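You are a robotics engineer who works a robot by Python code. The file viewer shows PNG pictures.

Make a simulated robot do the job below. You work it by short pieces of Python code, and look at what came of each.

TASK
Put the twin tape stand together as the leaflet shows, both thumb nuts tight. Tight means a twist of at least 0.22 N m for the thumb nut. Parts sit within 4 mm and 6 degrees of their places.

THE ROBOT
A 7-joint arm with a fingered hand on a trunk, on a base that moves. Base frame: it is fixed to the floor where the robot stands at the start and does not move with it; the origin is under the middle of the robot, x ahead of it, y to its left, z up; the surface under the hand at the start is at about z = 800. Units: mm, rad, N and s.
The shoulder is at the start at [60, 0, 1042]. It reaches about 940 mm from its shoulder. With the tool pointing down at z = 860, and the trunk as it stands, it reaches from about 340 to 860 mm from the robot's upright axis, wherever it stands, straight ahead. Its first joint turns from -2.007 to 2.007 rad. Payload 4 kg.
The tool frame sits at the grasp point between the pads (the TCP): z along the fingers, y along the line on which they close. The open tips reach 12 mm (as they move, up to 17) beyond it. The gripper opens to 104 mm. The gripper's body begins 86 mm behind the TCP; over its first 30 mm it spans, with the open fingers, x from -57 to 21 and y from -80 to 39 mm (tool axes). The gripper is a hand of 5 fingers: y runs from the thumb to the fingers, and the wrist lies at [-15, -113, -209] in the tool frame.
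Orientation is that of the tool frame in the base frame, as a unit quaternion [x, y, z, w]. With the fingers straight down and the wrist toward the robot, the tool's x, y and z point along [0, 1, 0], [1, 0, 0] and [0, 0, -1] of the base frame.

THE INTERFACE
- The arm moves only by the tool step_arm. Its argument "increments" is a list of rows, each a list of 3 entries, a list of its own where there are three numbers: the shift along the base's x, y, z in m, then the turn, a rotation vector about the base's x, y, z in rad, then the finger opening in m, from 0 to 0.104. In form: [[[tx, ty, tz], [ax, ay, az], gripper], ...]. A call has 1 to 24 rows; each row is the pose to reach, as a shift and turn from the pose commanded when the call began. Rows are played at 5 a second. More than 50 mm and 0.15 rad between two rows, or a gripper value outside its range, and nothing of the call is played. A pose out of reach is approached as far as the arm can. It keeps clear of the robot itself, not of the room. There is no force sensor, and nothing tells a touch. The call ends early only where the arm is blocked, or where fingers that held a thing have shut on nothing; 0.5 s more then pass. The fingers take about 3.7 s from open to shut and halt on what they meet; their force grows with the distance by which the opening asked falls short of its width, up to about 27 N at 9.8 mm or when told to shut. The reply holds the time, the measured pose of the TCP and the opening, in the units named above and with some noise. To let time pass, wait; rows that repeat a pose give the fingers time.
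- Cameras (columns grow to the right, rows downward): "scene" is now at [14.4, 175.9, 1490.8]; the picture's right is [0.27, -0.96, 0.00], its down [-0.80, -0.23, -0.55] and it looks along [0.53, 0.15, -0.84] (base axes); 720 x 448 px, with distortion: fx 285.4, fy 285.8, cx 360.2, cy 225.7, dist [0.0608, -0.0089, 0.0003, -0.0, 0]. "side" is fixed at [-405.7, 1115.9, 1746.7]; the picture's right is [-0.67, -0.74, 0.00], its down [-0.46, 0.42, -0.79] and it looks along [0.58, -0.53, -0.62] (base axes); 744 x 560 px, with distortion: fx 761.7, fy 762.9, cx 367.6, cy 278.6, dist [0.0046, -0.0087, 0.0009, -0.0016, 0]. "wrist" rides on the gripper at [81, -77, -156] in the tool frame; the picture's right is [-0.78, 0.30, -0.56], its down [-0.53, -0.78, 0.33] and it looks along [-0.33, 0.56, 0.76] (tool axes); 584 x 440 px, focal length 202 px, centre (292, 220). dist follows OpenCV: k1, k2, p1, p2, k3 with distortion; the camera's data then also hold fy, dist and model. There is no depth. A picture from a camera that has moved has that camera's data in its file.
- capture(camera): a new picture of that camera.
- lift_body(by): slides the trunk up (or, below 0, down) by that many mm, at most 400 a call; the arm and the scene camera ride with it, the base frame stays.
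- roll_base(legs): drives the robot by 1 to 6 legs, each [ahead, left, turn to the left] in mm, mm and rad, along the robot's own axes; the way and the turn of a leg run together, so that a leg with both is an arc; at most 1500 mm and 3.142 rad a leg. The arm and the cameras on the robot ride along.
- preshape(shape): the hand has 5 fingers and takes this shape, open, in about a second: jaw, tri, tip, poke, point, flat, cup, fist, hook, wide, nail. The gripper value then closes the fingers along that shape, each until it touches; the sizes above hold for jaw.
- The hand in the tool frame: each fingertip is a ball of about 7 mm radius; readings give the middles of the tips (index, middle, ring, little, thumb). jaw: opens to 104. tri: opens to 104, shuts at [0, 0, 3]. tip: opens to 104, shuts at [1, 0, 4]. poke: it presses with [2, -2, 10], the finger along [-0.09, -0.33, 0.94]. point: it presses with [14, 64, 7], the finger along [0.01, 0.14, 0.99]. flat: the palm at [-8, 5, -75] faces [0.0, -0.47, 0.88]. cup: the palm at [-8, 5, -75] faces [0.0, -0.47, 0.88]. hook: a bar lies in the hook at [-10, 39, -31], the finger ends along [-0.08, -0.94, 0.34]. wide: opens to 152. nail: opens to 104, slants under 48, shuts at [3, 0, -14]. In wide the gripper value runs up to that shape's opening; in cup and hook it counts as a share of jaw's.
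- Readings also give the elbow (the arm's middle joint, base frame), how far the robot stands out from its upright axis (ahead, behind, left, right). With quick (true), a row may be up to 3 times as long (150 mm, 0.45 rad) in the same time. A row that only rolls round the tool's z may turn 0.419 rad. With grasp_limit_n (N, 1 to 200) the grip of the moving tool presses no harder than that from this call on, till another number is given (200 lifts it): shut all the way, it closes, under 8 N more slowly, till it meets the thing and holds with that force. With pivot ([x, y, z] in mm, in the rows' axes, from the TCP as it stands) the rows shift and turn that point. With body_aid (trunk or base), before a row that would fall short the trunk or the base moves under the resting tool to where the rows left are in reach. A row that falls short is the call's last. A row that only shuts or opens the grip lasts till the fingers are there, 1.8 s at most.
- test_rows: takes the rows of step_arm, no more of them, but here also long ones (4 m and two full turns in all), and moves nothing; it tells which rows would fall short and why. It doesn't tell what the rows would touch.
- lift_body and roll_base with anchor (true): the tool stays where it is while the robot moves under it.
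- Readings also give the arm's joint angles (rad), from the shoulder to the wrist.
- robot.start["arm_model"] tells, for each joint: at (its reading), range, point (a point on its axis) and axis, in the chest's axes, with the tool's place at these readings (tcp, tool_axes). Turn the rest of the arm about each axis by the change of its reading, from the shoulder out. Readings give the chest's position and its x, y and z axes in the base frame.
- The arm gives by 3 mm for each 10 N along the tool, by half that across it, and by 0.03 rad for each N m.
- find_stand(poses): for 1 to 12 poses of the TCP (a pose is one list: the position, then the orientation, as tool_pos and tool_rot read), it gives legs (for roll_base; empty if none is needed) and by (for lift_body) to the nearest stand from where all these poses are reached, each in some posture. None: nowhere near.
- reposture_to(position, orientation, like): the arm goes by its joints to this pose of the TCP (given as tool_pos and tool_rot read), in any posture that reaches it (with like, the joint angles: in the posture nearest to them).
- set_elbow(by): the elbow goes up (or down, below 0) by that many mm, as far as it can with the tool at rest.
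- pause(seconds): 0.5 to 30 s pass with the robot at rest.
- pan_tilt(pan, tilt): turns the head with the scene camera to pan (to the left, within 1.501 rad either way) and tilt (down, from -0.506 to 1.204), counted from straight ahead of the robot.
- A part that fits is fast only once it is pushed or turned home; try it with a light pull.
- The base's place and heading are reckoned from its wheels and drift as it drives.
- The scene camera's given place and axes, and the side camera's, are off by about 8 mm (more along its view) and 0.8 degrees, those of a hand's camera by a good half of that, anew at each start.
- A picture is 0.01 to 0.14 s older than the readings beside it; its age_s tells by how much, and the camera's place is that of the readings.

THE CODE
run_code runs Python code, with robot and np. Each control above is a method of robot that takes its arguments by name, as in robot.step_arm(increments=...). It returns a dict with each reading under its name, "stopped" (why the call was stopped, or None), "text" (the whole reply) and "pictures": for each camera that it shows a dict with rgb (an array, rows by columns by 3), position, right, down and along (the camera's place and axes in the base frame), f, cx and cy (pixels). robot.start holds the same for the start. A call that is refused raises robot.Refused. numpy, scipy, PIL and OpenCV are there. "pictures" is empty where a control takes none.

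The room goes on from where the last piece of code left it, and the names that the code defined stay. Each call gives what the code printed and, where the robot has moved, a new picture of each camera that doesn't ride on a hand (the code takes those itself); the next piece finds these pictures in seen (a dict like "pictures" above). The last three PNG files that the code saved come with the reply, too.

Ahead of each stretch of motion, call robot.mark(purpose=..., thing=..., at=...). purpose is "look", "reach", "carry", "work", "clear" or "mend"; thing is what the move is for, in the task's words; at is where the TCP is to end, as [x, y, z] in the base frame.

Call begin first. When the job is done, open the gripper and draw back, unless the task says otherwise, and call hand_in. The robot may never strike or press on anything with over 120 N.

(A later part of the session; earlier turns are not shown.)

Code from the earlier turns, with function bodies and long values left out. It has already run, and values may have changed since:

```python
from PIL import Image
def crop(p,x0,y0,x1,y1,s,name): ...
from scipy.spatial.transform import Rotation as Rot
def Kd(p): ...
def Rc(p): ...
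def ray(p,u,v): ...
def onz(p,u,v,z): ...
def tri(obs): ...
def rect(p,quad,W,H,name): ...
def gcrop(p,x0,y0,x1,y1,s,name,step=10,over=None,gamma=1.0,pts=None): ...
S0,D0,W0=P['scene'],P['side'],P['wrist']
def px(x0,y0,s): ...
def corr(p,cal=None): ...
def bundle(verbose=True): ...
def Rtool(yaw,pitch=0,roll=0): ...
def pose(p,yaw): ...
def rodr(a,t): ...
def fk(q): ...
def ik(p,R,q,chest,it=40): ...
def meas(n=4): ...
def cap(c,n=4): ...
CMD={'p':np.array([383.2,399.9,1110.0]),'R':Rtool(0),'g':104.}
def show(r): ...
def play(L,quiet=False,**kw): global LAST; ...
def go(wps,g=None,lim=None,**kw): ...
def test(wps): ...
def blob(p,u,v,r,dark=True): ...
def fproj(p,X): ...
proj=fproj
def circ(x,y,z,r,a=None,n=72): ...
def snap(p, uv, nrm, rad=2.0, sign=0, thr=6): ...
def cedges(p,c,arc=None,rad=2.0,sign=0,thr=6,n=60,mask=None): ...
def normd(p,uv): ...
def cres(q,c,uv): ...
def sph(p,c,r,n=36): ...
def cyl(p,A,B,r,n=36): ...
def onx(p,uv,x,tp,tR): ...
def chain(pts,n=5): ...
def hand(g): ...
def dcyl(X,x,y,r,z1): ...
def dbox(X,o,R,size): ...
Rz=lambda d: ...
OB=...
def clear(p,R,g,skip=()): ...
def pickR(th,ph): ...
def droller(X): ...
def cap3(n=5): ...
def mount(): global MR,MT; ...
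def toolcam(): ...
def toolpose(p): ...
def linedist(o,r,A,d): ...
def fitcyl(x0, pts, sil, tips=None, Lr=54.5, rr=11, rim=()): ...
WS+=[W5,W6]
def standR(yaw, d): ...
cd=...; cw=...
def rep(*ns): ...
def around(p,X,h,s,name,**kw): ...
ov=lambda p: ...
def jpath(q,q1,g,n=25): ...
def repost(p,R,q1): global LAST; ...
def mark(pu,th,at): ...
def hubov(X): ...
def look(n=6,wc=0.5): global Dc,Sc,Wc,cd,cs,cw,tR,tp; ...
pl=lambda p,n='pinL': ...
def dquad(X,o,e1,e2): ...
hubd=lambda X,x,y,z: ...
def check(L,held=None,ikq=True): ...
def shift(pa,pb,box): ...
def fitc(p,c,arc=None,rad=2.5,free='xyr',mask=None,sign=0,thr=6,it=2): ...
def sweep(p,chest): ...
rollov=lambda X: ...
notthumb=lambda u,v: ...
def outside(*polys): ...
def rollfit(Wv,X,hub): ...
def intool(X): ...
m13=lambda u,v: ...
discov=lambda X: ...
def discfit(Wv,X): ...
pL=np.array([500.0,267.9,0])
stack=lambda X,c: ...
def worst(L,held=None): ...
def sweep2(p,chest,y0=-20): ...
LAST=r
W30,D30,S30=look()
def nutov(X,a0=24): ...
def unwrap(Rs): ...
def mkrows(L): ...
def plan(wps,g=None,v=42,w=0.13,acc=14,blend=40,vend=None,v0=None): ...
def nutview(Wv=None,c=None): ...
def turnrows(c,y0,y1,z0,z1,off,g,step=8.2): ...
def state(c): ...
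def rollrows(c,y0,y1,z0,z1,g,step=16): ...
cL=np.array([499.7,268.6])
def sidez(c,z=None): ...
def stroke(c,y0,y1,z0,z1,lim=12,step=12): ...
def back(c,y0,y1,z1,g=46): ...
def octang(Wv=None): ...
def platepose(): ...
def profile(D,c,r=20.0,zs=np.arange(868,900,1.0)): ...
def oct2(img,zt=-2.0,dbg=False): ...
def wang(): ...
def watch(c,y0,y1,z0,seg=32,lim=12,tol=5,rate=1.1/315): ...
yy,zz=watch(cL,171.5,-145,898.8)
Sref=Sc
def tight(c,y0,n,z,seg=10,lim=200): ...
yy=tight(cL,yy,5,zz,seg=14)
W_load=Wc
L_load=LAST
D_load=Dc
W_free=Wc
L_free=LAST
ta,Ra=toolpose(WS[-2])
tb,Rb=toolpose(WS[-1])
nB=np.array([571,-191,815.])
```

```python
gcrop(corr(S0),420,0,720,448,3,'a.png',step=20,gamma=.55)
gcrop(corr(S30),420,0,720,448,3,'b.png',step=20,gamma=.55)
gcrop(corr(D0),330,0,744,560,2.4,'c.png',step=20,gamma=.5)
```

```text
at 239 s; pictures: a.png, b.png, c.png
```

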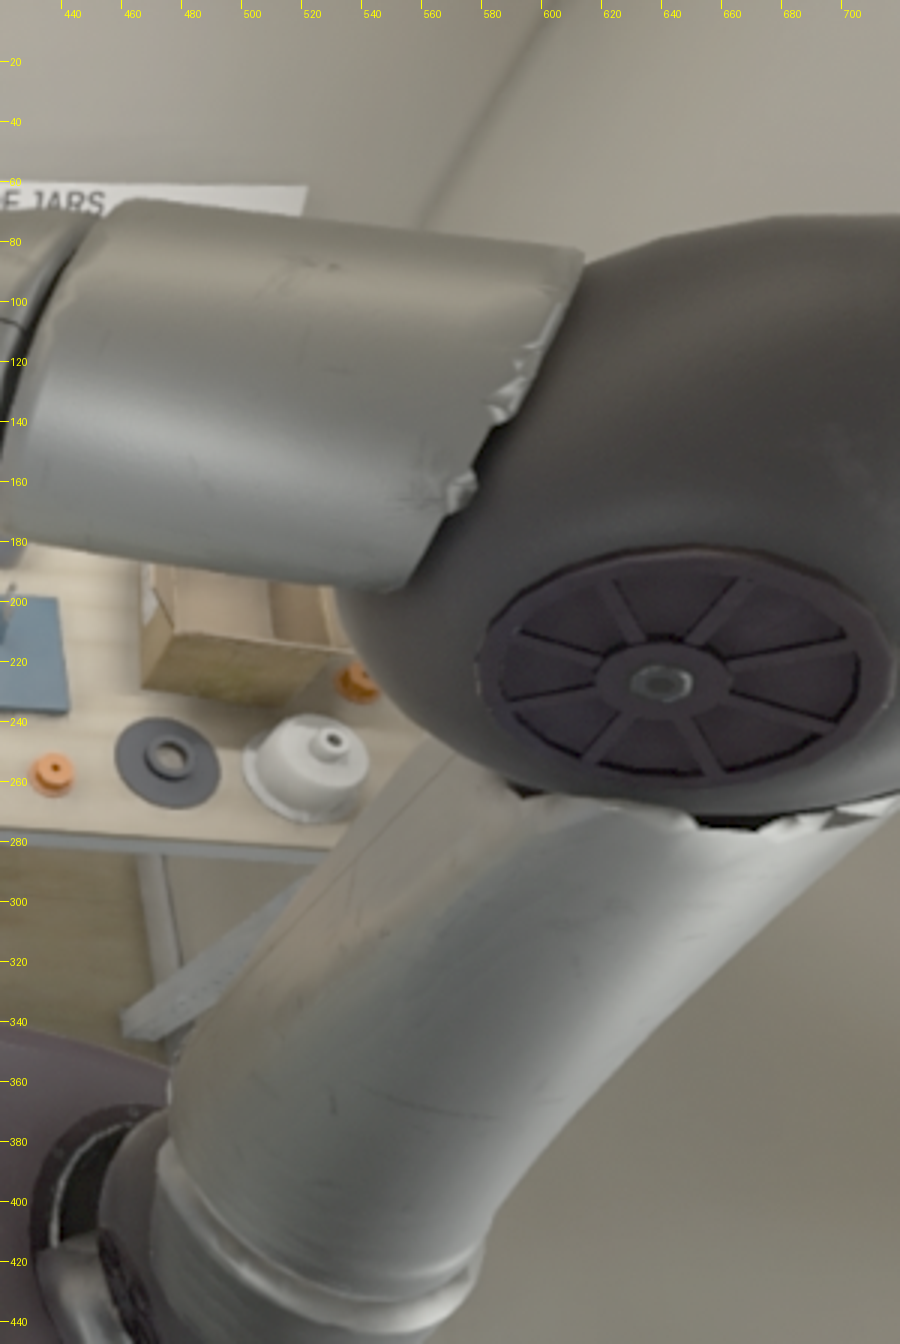

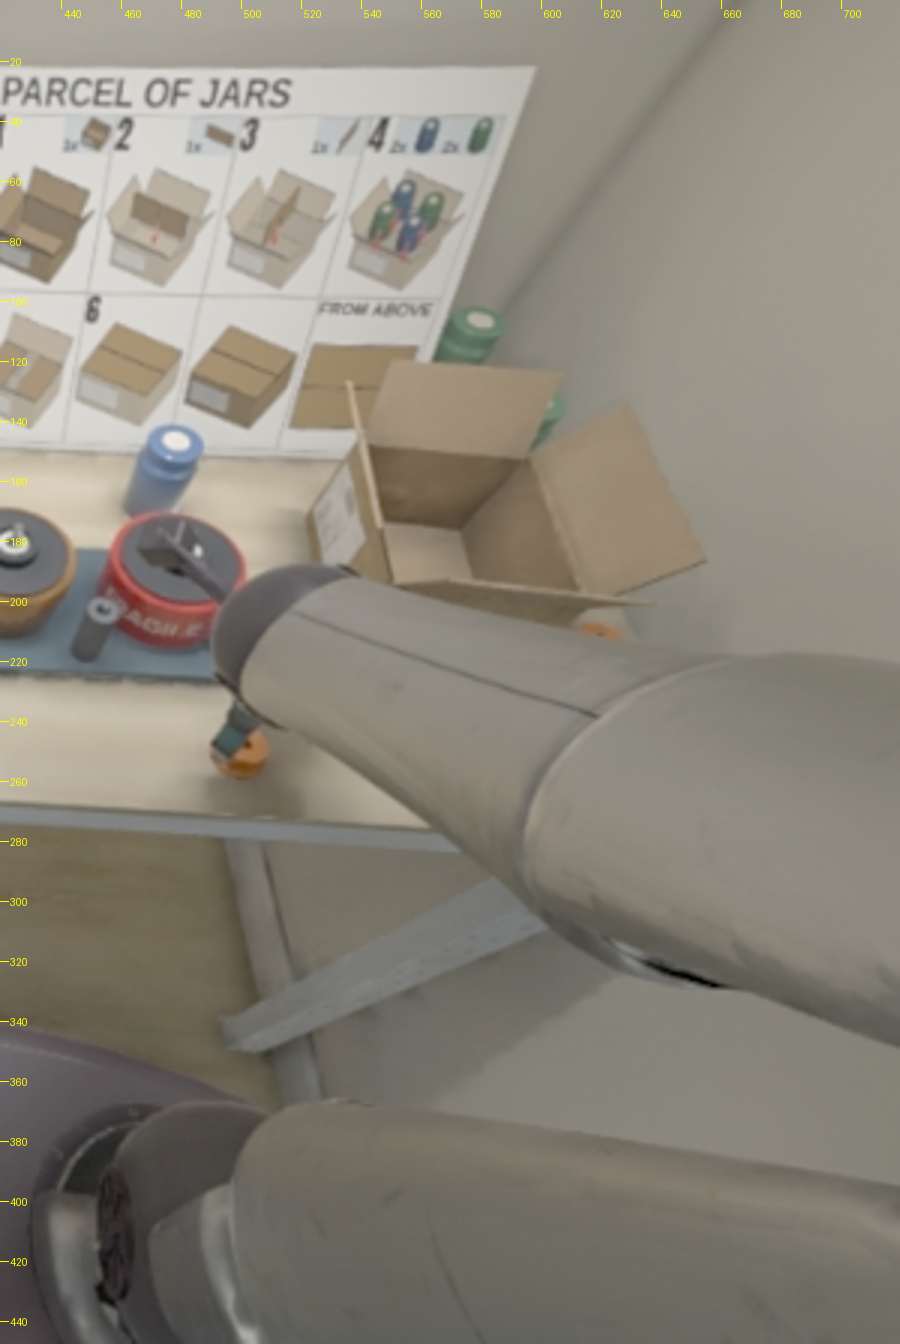

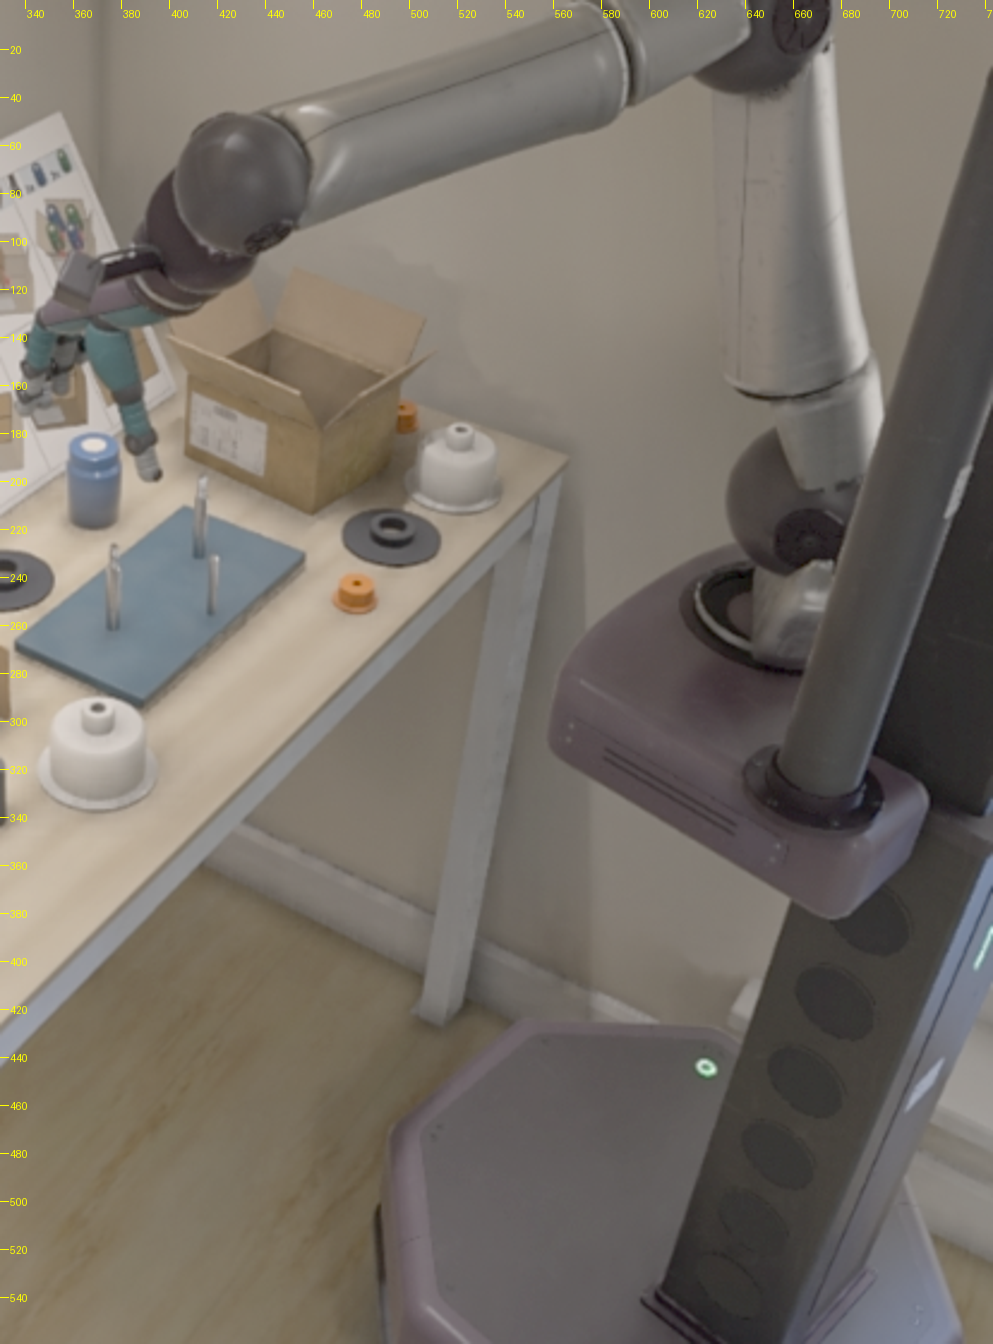

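```python
s30,s0,d0=corr(S30),corr(S0),corr(D0)
wd=lambda X:round(float((np.array(X)-[420,-267,0])@np.array([-.205,.979,0])),1)
def pl(p,a,b): n=np.cross(ray(p,*a),ray(p,*b)); return n/np.linalg.norm(n),np.array(p['position'])
def hit(P,p,a): n,o=P; r=ray(p,*a); return p['position']+r*((o-p['position'])@n)/(r@n)
for a in ((494.5,280),(511,364)): X=onz(s30,*a,0); print('floor s',X.round(),wd(X))
for a in ((414,360),(545,424)): X=onz(d0,*a,0); print('floor d',X.round(),wd(X))
P=pl(s30,(507,280),(526.5,364))
for a in ((430,341),(620,426)): X=hit(P,d0,a); print('top',X.round(),wd(X))
P=pl(s30,(666,3),(595,95))
for a in ((370.5,10),(371,70)): X=hit(P,d0,a); print('corner',X.round(),wd(X))
P=pl(s0,(604,3),(560,73))
for a in ((370.5,10),(371,70)): X=hit(P,d0,a); print('corner',X.round(),wd(X))
sr=corr(Sref)
for a in ((629,206.5),(655,252)): X=onz(sr,*a,800); print('edge',X.round(),wd(X))
uv=blob(Sref,620.2,212,3); print(uv,onz(sr,*uv,819),onz(sr,*uv,820))
```

```text
floor s [ 748. -215.    0.] -16.4
floor s [ 371. -284.    0.] -6.2
floor d [ 814. -201.    0.] -16.2
floor d [ 362. -302.    0.] -22.5
top [ 770. -222.  102.] -27.6
top [ 146. -302.  178.] 22.2
corner [1029. -193. 1080.] -52.7
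corner [1019. -187.  926.] -44.9
corner [1008. -174. 1090.] -29.6
corner [ 997. -168.  938.] -21.2
edge [ 613. -229.  800.] -2.1
edge [ 490. -254.  800.] -1.3
(np.float64(620.1951057987335), np.float64(212.18251557603799)) [ 571.17564099 -189.69357092  819.        ] [ 570.2046942 -188.847067   820.       ]
at 239 s; pictures: none, as the robot has not moved
```

```python
OB['wall']=lambda X:(X-np.array([420,-267,0]))@np.array([-.205,.979,0])+24
X=onz(sr,*uv,819.5)
im=Image.new('RGB',(1500,1000))
for i,a0 in enumerate((0,7.5,15,22.5,30,37.5)):
    im.paste(gcrop(sr,604,200,629,225,20,None,over=nutov(X,a0),gamma=.55),(500*(i%3),500*(i//3)))
im.save('a.png')
res=[]
for yaw in range(-6,24,2):
  for pitch in (-8,-4,0,4,8):
    for roll in (-4,-2,0,2,4):
      R=Rtool(yaw,pitch,roll); p=nB-R.apply([-1.6,-1.7,0])
      w={}
      for dz in (0,20,40,60,80,110,140):
        for k,v in clear(p+[-dz*.5,-dz*.05,dz],R,52,skip=('table',)).items(): w[k]=min(w.get(k,99),v)
      res.append((min(w.values()) if w else 25,yaw,pitch,roll,w))
res.sort(key=lambda r:-r[0])
for r in res[:8]: print(r)
for r in [r for r in res if r[2]==0][:6]: print(r)
for r in [r for r in res if r[2]==0 and r[3]==0][:6]: print(r)
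```

```text
(10.5, 10, -8, 0, {'flapN': 13.5, 'flapR': 10.7, 'wall': 10.5})
(10.3, 8, -8, 0, {'flapN': 11.2, 'flapR': 11.6, 'wall': 10.3})
(10.1, 10, -4, 0, {'flapN': 10.4, 'flapR': 10.6, 'wall': 10.1})
(9.6, 10, 0, 0, {'flapN': 10.5, 'flapR': 9.8, 'wall': 9.6})
(9.5, 8, 0, 0, {'flapN': 9.7, 'flapR': 10.8, 'wall': 9.5})
(9.1, 8, -8, -2, {'flapN': 9.6, 'flapR': 9.1, 'wall': 13.3})
(9.1, 8, 4, 0, {'flapN': 13.8, 'flapR': 10.2, 'wall': 9.1})
(9.0, 6, -8, 0, {'flapN': 9.0, 'flapR': 12.5, 'wall': 10.0})
(9.6, 10, 0, 0, {'flapN': 10.5, 'flapR': 9.8, 'wall': 9.6})
(9.5, 8, 0, 0, {'flapN': 9.7, 'flapR': 10.8, 'wall': 9.5})
(8.8, 6, 0, 0, {'flapN': 9.1, 'flapR': 11.5, 'wall': 8.8})
(8.2, 4, 0, 0, {'flapN': 8.7, 'flapR': 10.5, 'wall': 8.2})
(7.6, 2, 0, 0, {'flapN': 8.5, 'flapR': 9.6, 'wall': 7.6})
(7.1, 10, 0, -2, {'flapN': 7.7, 'flapR': 7.1, 'wall': 13.2})
(9.6, 10, 0, 0, {'flapN': 10.5, 'flapR': 9.8, 'wall': 9.6})
(9.5, 8, 0, 0, {'flapN': 9.7, 'flapR': 10.8, 'wall': 9.5})
(8.8, 6, 0, 0, {'flapN': 9.1, 'flapR': 11.5, 'wall': 8.8})
(8.2, 4, 0, 0, {'flapN': 8.7, 'flapR': 10.5, 'wall': 8.2})
(7.6, 2, 0, 0, {'flapN': 8.5, 'flapR': 9.6, 'wall': 7.6})
(7.0, 0, 0, 0, {'flapN': 8.6, 'flapR': 8.7, 'wall': 7.0})
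at 239 s; pictures: a.png
```

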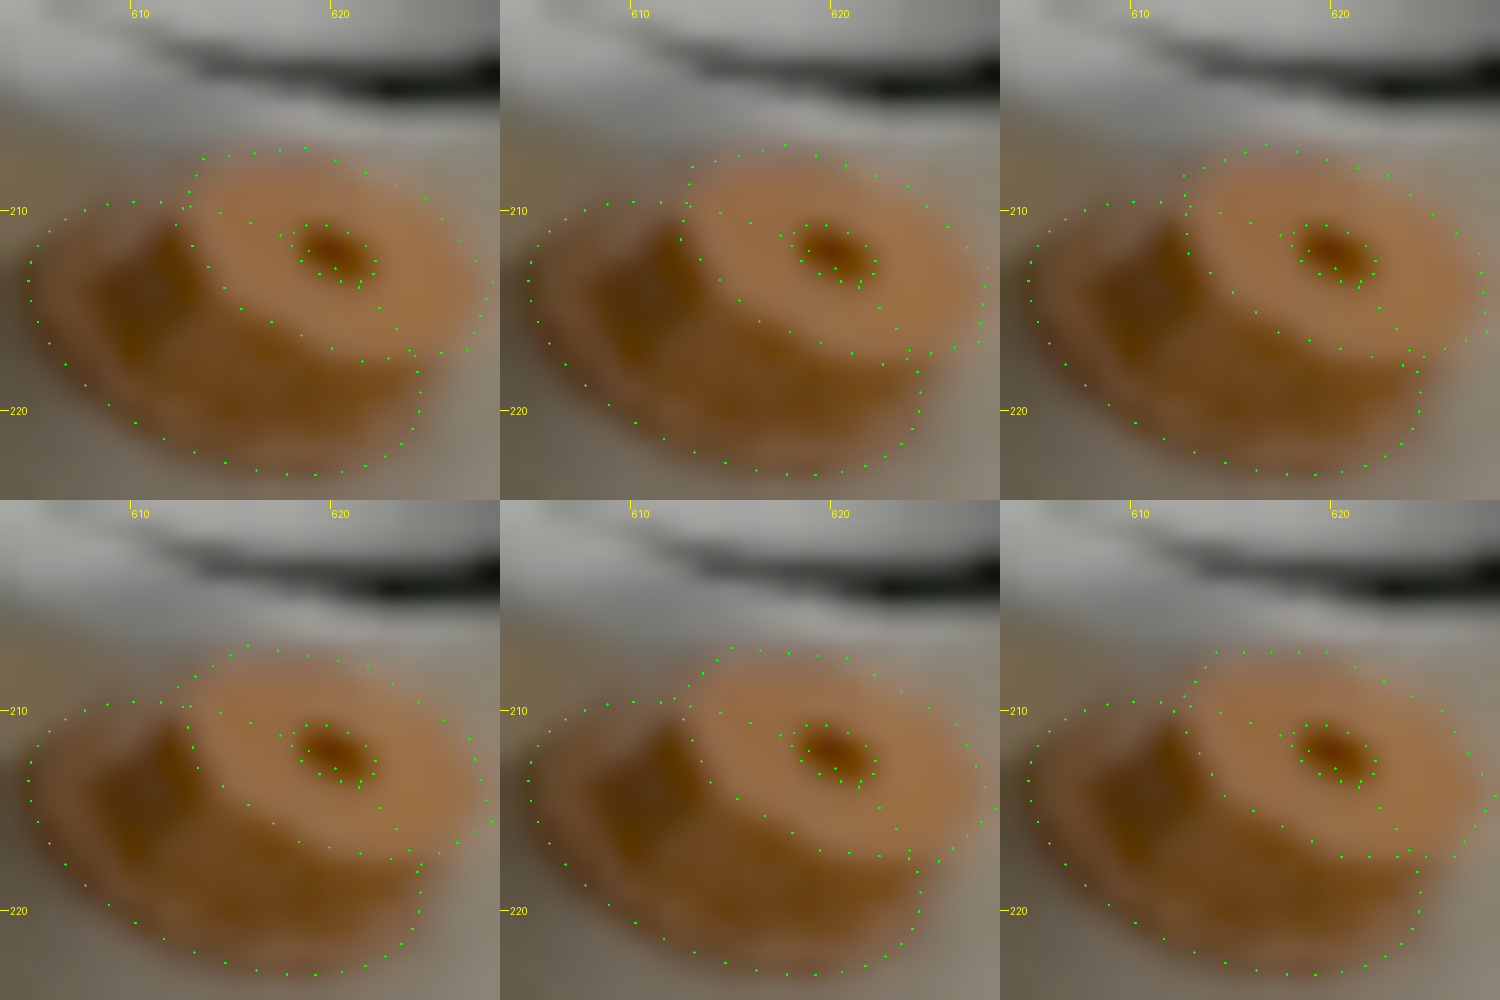

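```python
wps=[([499.7,268.6,935],-54),([470,110,978],-25),([462,-120,978],2),([478,-200,925],7)]
L=plan(wps,g=52,blend=45); print(len(L)); check(L)
print(robot.test_rows(increments=mkrows(L+[(np.array([560,-191,850.]),Rtool(7),52),(np.array([572,-190,815.]),Rtool(7),52)]))['text'])
```

```text
18
[500. 269. 911.] {'stackL': 21.9, 'nutL': 10.5}  [-0.74  0.35 -0.21  1.68 -0.63  1.17  1.79]
[499. 264. 933.] {'nutL': 24.5}  [-0.74  0.3  -0.21  1.67 -0.63  1.19  1.72]
[494. 238. 943.] {}  [-0.7   0.22 -0.22  1.74 -0.66  1.11  1.61]
[489. 211. 951.] {}  [-0.66  0.14 -0.24  1.82 -0.67  1.04  1.49]
[484. 183. 958.] {}  [-0.62  0.06 -0.26  1.87 -0.66  0.96  1.35]
[479. 156. 965.] {}  [-0.57 -0.01 -0.29  1.92 -0.64  0.88  1.18]
[474. 129. 973.] {}  [-0.52 -0.07 -0.34  1.95 -0.58  0.81  0.99]
[470.  99. 977.] {}  [-0.48 -0.11 -0.41  1.97 -0.49  0.74  0.76]
[468.  66. 978.] {}  [-0.45 -0.12 -0.5   1.97 -0.37  0.68  0.5 ]
[467.  32. 978.] {'flapL': 22.2}  [-0.44 -0.12 -0.62  1.96 -0.2   0.64  0.2 ]
[466.  -1. 978.] {}  [-0.45 -0.09 -0.76  1.94  0.02  0.63 -0.14]
[465. -35. 978.] {}  [-0.44 -0.03 -0.91  1.89  0.28  0.67 -0.5 ]
[464. -68. 978.] {'flapN': 23.9}  [-0.38  0.07 -1.01  1.83  0.55  0.77 -0.85]
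[ 463. -102.  976.] {'flapN': 21.5}  [-0.24  0.19 -1.04  1.76  0.77  0.91 -1.12]
[ 466. -136.  966.] {'flapN': 11.7, 'flapR': 22.7}  [-0.07  0.32 -1.01  1.69  0.93  1.03 -1.32]
[ 472. -168.  946.] {'flapN': 20.7, 'flapR': 6.2}  [ 0.09  0.44 -0.95  1.62  1.04  1.1  -1.45]
[ 476. -189.  932.] {'flapR': 10.9}  [ 0.18  0.51 -0.91  1.57  1.09  1.14 -1.52]
[ 478. -200.  925.] {'flapR': 18.5, 'wall': 18.0}  [ 0.22  0.54 -0.88  1.54  1.11  1.16 -1.54]
every row is in reach
fingertips at the last pose, as now bent (base frame): [[602.0, -178.0, 812.0], [604.0, -196.0, 812.0], [569.0, -217.0, 872.0], [569.0, -228.0, 878.0], [541.0, -195.0, 813.0]]
at 239 s; pictures: scene, side
```

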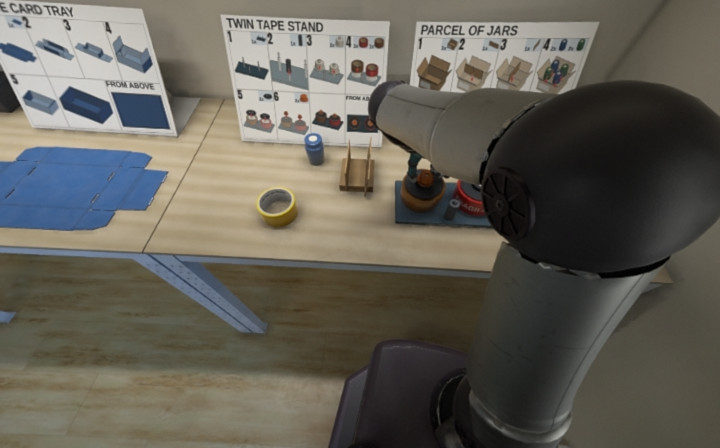

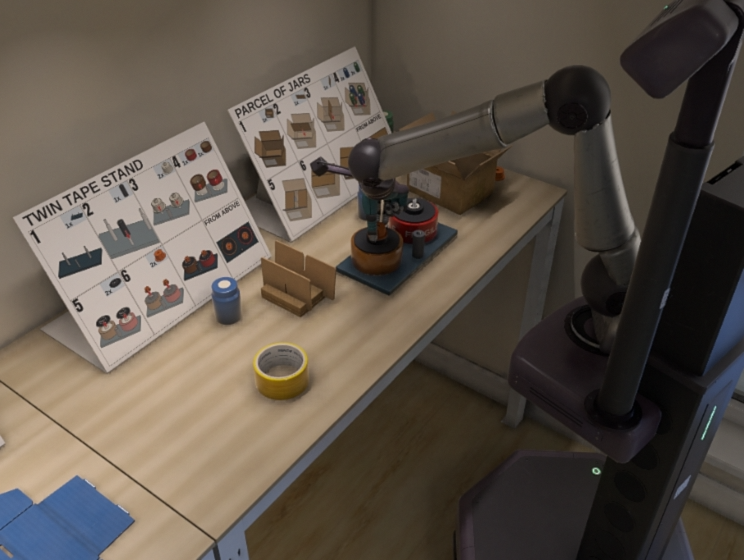

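```python
wps=[([499.7,268.6,935],-54),([462,110,968],-25),([432,-120,965],2),([462,-203,915],7)]
L=plan(wps,g=52,blend=45); print(len(L),worst(L))
mark('clear','thumb nut',[499.7,268.6,935]) 
mark('reach','thumb nut',[572,-190,815])
play(L); print(LAST['elbow'])
look(5)
Image.fromarray(Wc['rgb']).resize((1168,880),Image.BICUBIC).save('a.png')
around(cw,[571,-190,819],30,14,'b.png',over=nutov([571,-190,819.5]),gamma=.6)
```

```text
18 {'stackL': 21.9, 'nutL': 10.5, 'flapL': 22.0, 'flapN': 5.8, 'flapR': 23.5, 'wall': 18.3}
stopped None | t 244.2 pos [462.8, -203.9, 915.3] cmd [ 462. -203.  915.] yaw 6.6 z [ 0.  0. -1.] w 51.1 
  q [0.168, 0.588, -1.016, 1.588, 1.201, 1.215, -1.62] tips [[9.8, 32.2, 4.0], [-7.9, 33.1, 4.3], [-24.7, -7.5, -56.5], [-37.0, -8.2, -62.2], [-0.4, -33.8, 3.8]] chest [1.6, 119.0, 942.4]
[249.9, 86.3, 1235.1]
tool [ 462.2 -203.5  914.9] cam-cmd [ 0.2 -1.3 -0.8] [-0.06  0.17 -0.21]
at 244 s; pictures: scene, side, a.png, b.png
```

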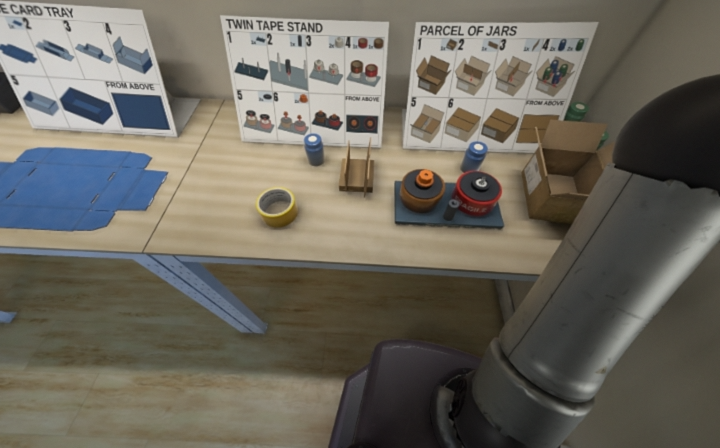

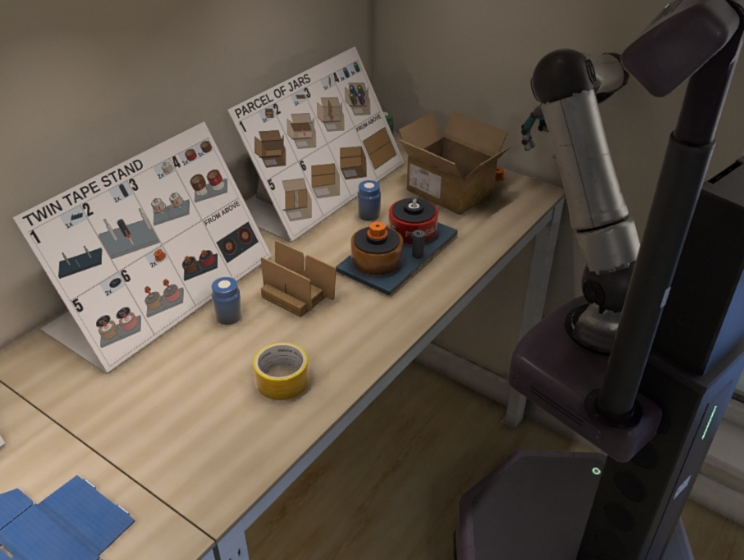

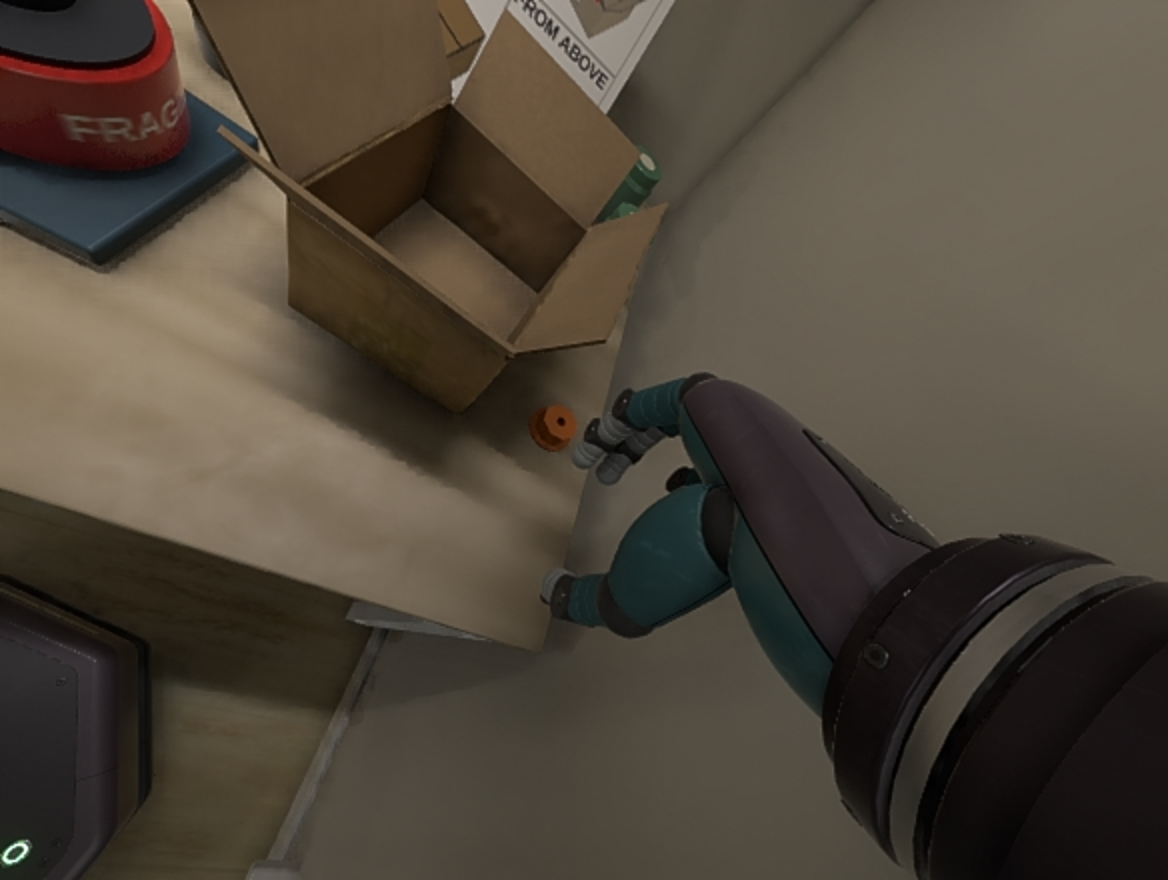

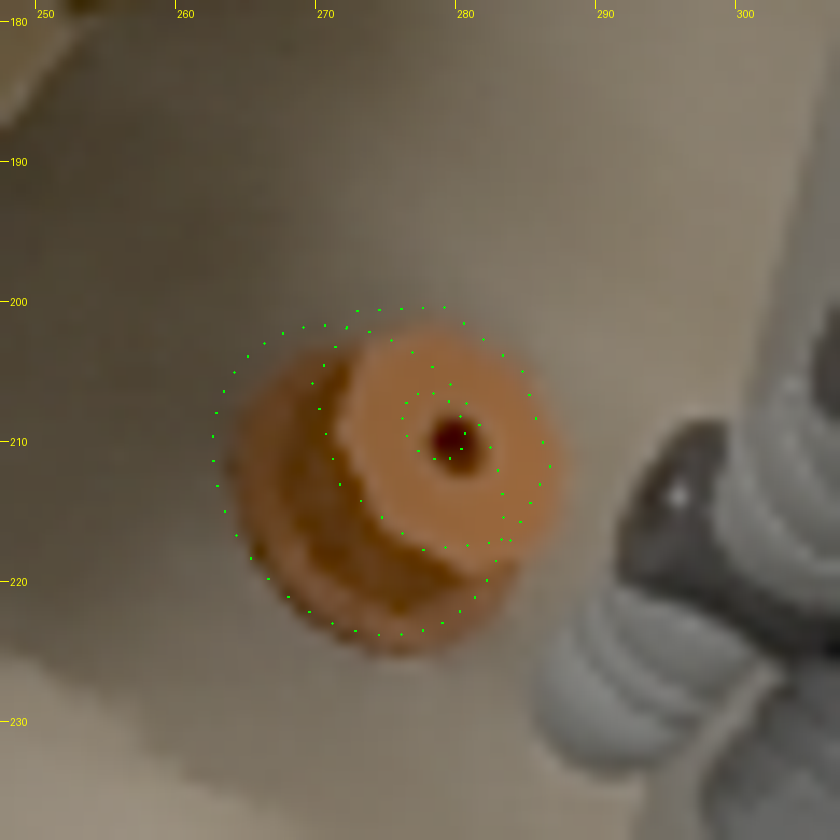

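```python
print('carton',[shift(D_load,Dc,b) for b in [(396,124,420,156),(405,165,450,205),(470,145,510,180)]])
uv=blob(Wc,280,210.3,3.5); nb=onz(cw,*uv,819.5); print(nb, tri([(cw,*uv),(sr,620.2,212.18)]))
im=Image.new('RGB',(1700,900))
over=[np.linspace([530,-156,946],[683,-141,947],20),np.linspace([490,-129.4,943],[478.5,-3.4,943],20),np.linspace([527,-126,894],[527,-126,800],10)]
im.paste(gcrop(cw,220,85,350,235,6,None,over=over,gamma=.55),(0,0))
im.paste(gcrop(cd,440,95,555,200,8,None,over=over,gamma=.55),(780,0)); im.save('a.png')
around(cw,nb,18,24,'b.png',over=nutov(nb,24),gamma=.6)
```

```text
carton [(array([ 3.79, -2.35], dtype=float32), 0.318), (array([0.07, 0.06], dtype=float32), 0.909), (array([ 0.17, -0.09], dtype=float32), 0.834)]
[ 570.8660574  -193.57209493  819.5       ] (array([ 577.12160848, -195.38968323,  812.17288478]), [array([ 0.1, -0.3]), array([0. , 0.2])])
at 244 s; pictures: a.png, b.png
```

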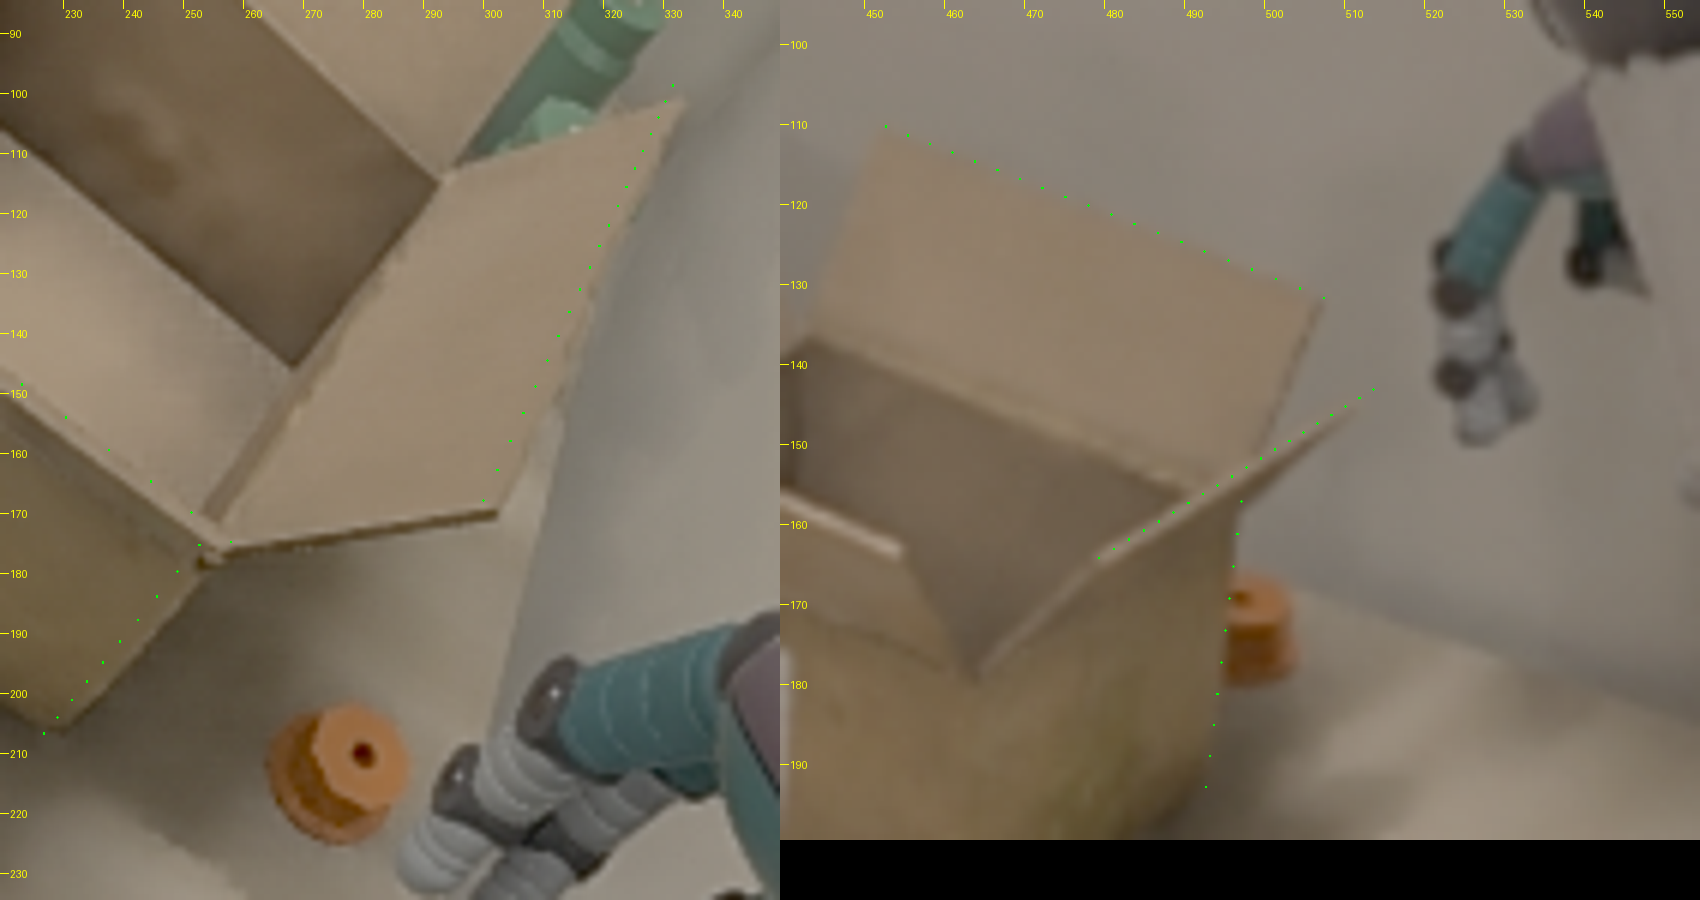

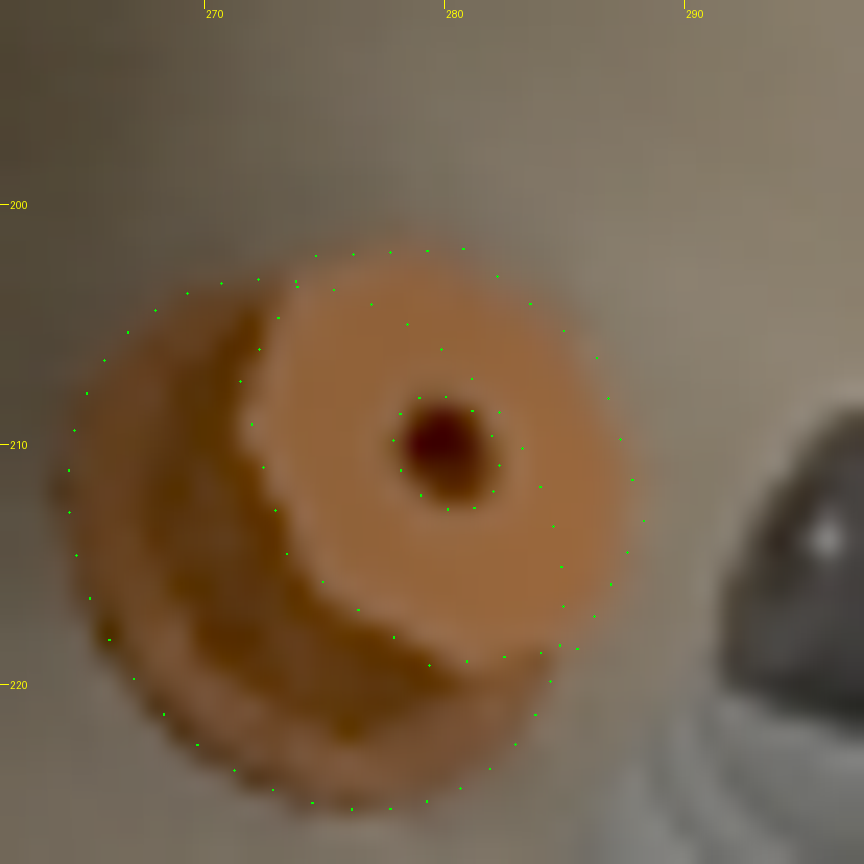

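```python
R=Rtool(9.5); gB=np.array([571,-193.3,815])-R.apply([-1.0,-1.7,0]); print(gB)
L=plan([(gB+[-25,-2,45],9.5),(gB+[0,0,24],9.5)],g=52,v=30,acc=10)
print(len(L),worst([(p+[0,2.5,0],r,g) for p,r,g in L]))
w=worst([(p+[0,2.5,0],r,g) for p,r,g in L]); assert min(w.values())>6
play(L); print(LAST['elbow']); Dq=Dc
look(5)
print('carton',[shift(Dq,Dc,b) for b in [(396,124,420,156),(405,165,450,205),(440,105,470,135)]])
uv=blob(Wc,*proj(cw,nb)[0],5); nb2=onz(cw,*uv,819.5); print(nb2,intool(nb2))
Image.fromarray(Wc['rgb']).resize((1168,880),Image.BICUBIC).save('a.png')
around(cw,nb2,40,10,'b.png',over=nutov(nb2,36),gamma=.6)
gcrop(cd,440,60,580,200,6,'c.png',gamma=.55)
```

```text
[ 572.51163792 -192.03313347  815.        ]
7 {'flapR': 9.9, 'wall': 9.7}
stopped None | t 246.2 pos [572.1, -191.3, 839.7] cmd [ 572.5 -192.   839. ] yaw 9.2 z [-0.003  0.005 -1.   ] w 51.1 
  q [0.199, 0.841, -0.853, 1.379, 1.342, 1.11, -1.56] tips [[9.8, 32.2, 4.0], [-7.9, 33.1, 4.3], [-24.7, -7.5, -56.5], [-37.0, -8.2, -62.2], [-0.4, -33.8, 3.8]] chest [1.9, 119.0, 941.2]
[314.9, 69.3, 1175.5]
tool [ 572.2 -192.3  839.3] cam-cmd [-0.7 -1.7  0.3] [ 0.25  0.25 -0.26]
Traceback (most recent call last):
  File "code100", line 7, in <module>
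    print('carton',[shift(Dq,Dc,b) for b in [(396,124,420,156),(405,165,450,205),(440,105,470,135)]])
                    ~~~~~^^^^^^^^^
  File "code47", line 4, in shift
    M=np.eye(2,3,dtype=np.float32); cc,M=cv2.findTransformECC(A,B,M,cv2.MOTION_TRANSLATION,(3,100,1e-6),None,1); return M[:,2].round(2),round(cc,3)
                                         ~~~~~~~~~~~~~~~~~~~~^^^^^^^^^^^^^^^^^^^^^^^^^^^^^^^^^^^^^^^^^^^^^^^^^^
cv2.error: OpenCV(4.12.0) /io/opencv/modules/video/src/ecc.cpp:574: error: (-7:Iterations do not converge) NaN encountered. in function 'findTransformECC'
at 246 s; pictures: scene, side
```

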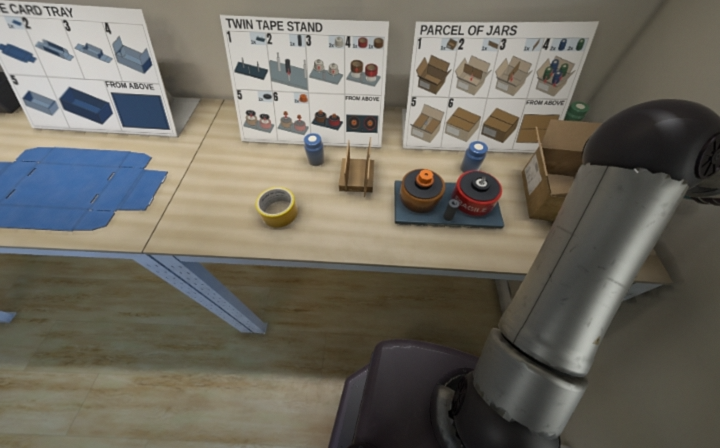

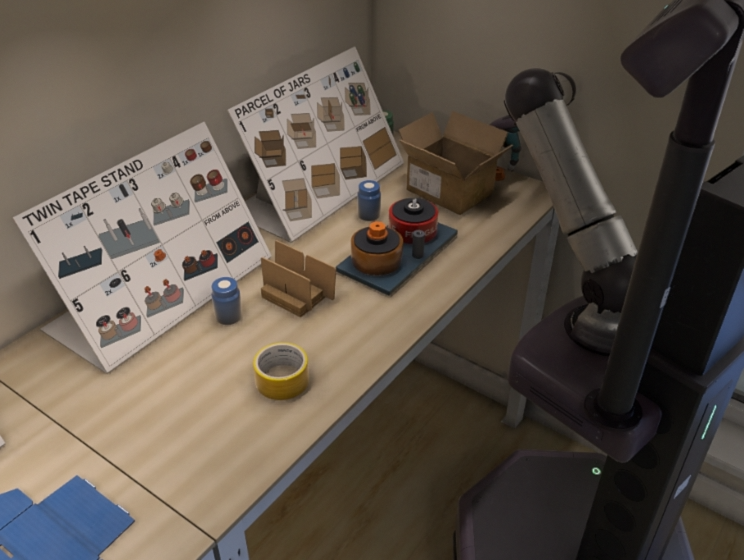

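```python
def sh2(a,b,box):
    try: s=shift(a,b,box); return s[0].astype(float).round(2).tolist(),s[1]
    except Exception: return None
CB=[(396,124,420,156),(405,165,450,205),(470,150,492,180)]
print('carton',[sh2(Dq,Dc,b) for b in CB])
Image.fromarray(Wc['rgb']).resize((1168,880),Image.BICUBIC).save('a.png')
around(cw,nb,40,10,'b.png',over=nutov(nb,36),gamma=.6)
gcrop(cd,440,60,580,200,6,'c.png',gamma=.55,over=over)
```

```text
carton [([0.02, 0.02], 0.999), ([0.01, 0.01], 1.0), ([-0.01, 0.01], 0.997)]
at 246 s; pictures: a.png, b.png, c.png
```

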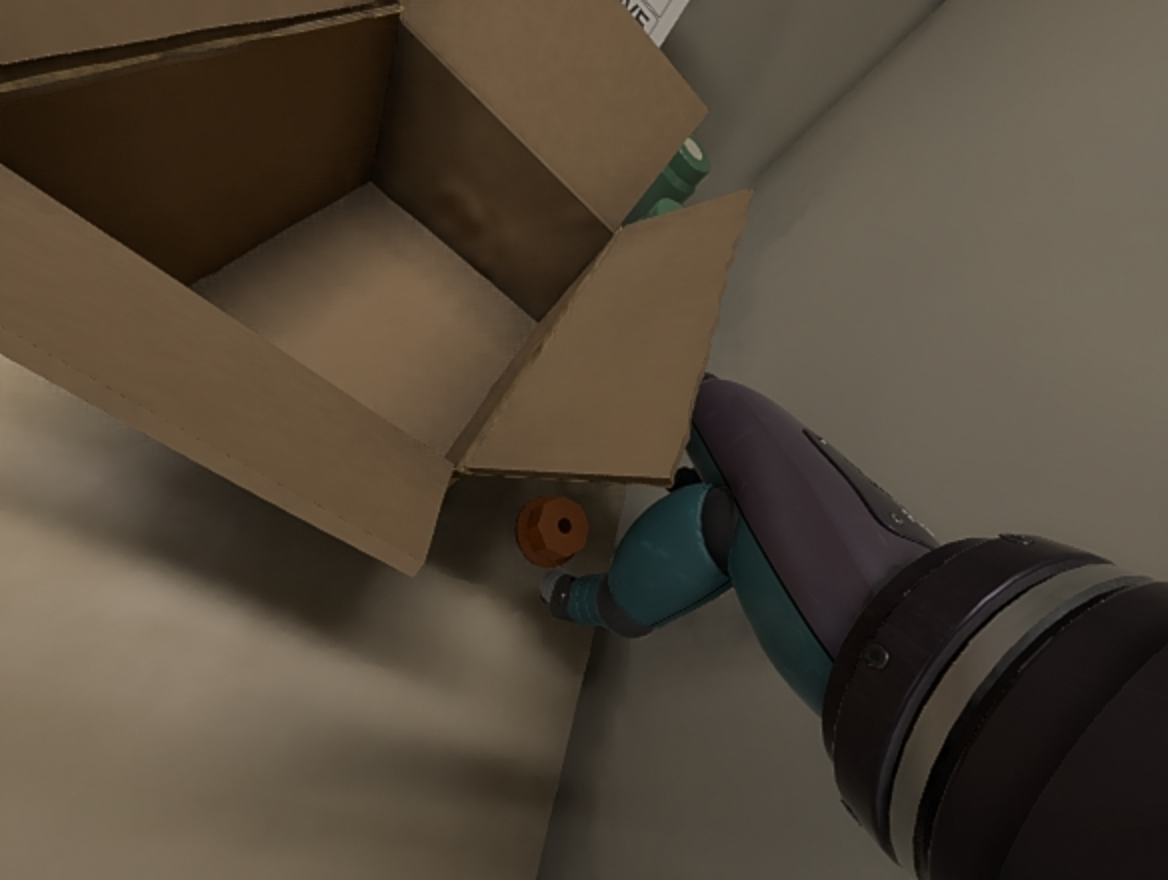

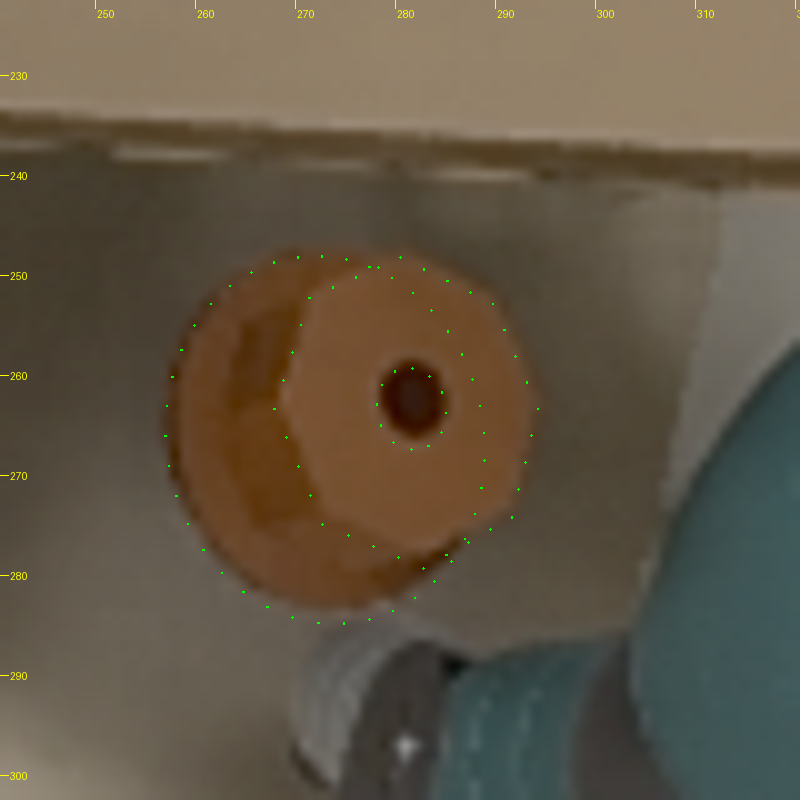

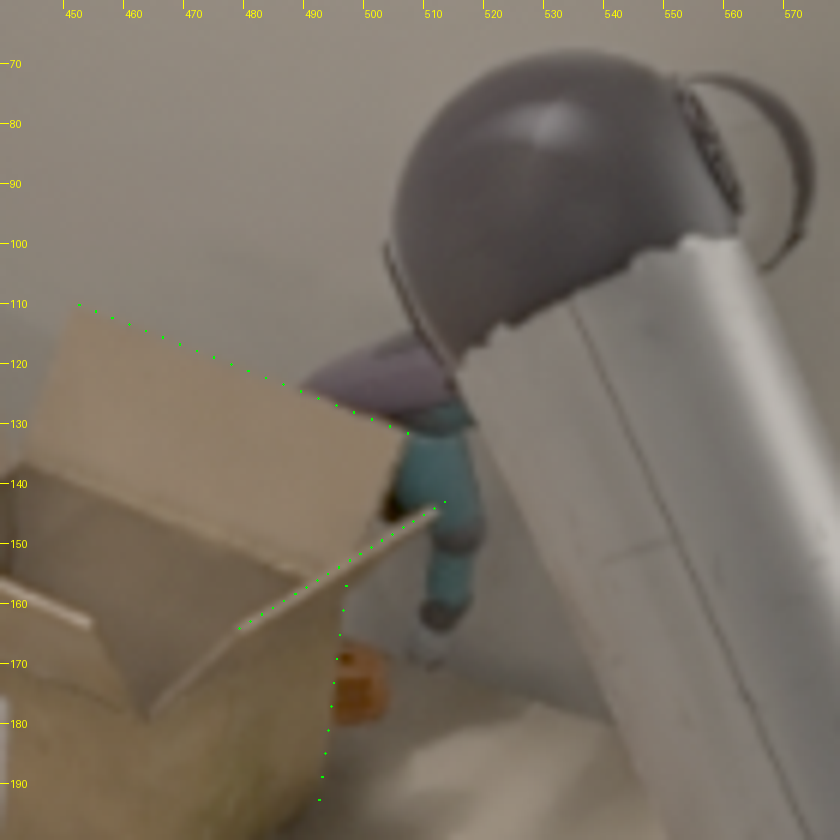

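```python
uv=blob(Wc,282,262.3,5.5); nb2=onz(cw,*uv,819.5); print(nb2,intool(nb2))
gB2=np.array([573.2,-192.0,816.5]); print(clear(gB2+[0,2.5,0],Rtool(9.5),52))
mark('reach','thumb nut',gB2)
go([(gB2,9.5)],g=52,v=14,acc=8)
play([(CMD['p'],CMD['R'],0)],grasp_limit_n=12)
look(5); print('carton',[sh2(Dq,Dc,b) for b in CB])
Image.fromarray(Wc['rgb']).resize((1168,880),Image.BICUBIC).save('a.png')
around(cw,nb2,40,10,'b.png',over=nutov(nb2,34),gamma=.6)
```

```text
[ 571.83471435 -193.24270036  819.5       ] [-0.98368844 -0.46974856 19.74724181]
{'table': 5.0, 'flapN': 11.5, 'flapR': 15.8, 'wall': 9.6}
stopped None | t 247.1 pos [573.4, -192.0, 817.7] cmd [ 573.2 -192.   816.5] yaw 9.2 z [-0.003  0.005 -1.   ] w 51.1 
  q [0.199, 0.88, -0.846, 1.391, 1.388, 1.091, -1.6] tips [[9.8, 32.2, 4.0], [-7.9, 33.1, 4.3], [-24.7, -7.5, -56.5], [-37.0, -8.2, -62.2], [-0.4, -33.8, 3.8]] chest [2.5, 118.8, 942.3]
stopped None | t 249.2 pos [573.4, -192.0, 817.8] cmd [ 573.2 -192.   816.5] yaw 9.2 z [-0.003  0.003 -1.   ] w 24.2 
  q [0.199, 0.88, -0.846, 1.393, 1.388, 1.089, -1.602] tips [[9.2, 15.9, 2.8], [-8.1, 17.7, 4.6], [-25.3, -6.5, -60.4], [-35.9, -8.2, -66.6], [0.5, -22.5, 2.4]] chest [2.4, 118.9, 942.2]
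tool [ 573.4 -192.1  817.3] cam-cmd [ 0.6 -0.6  1.9] [ 0.23  0.12 -0.31]
carton [([0.02, 0.02], 0.999), ([0.01, 0.0], 1.0), ([-0.03, 0.02], 0.995)]
at 249 s; pictures: scene, side, a.png, b.png
```

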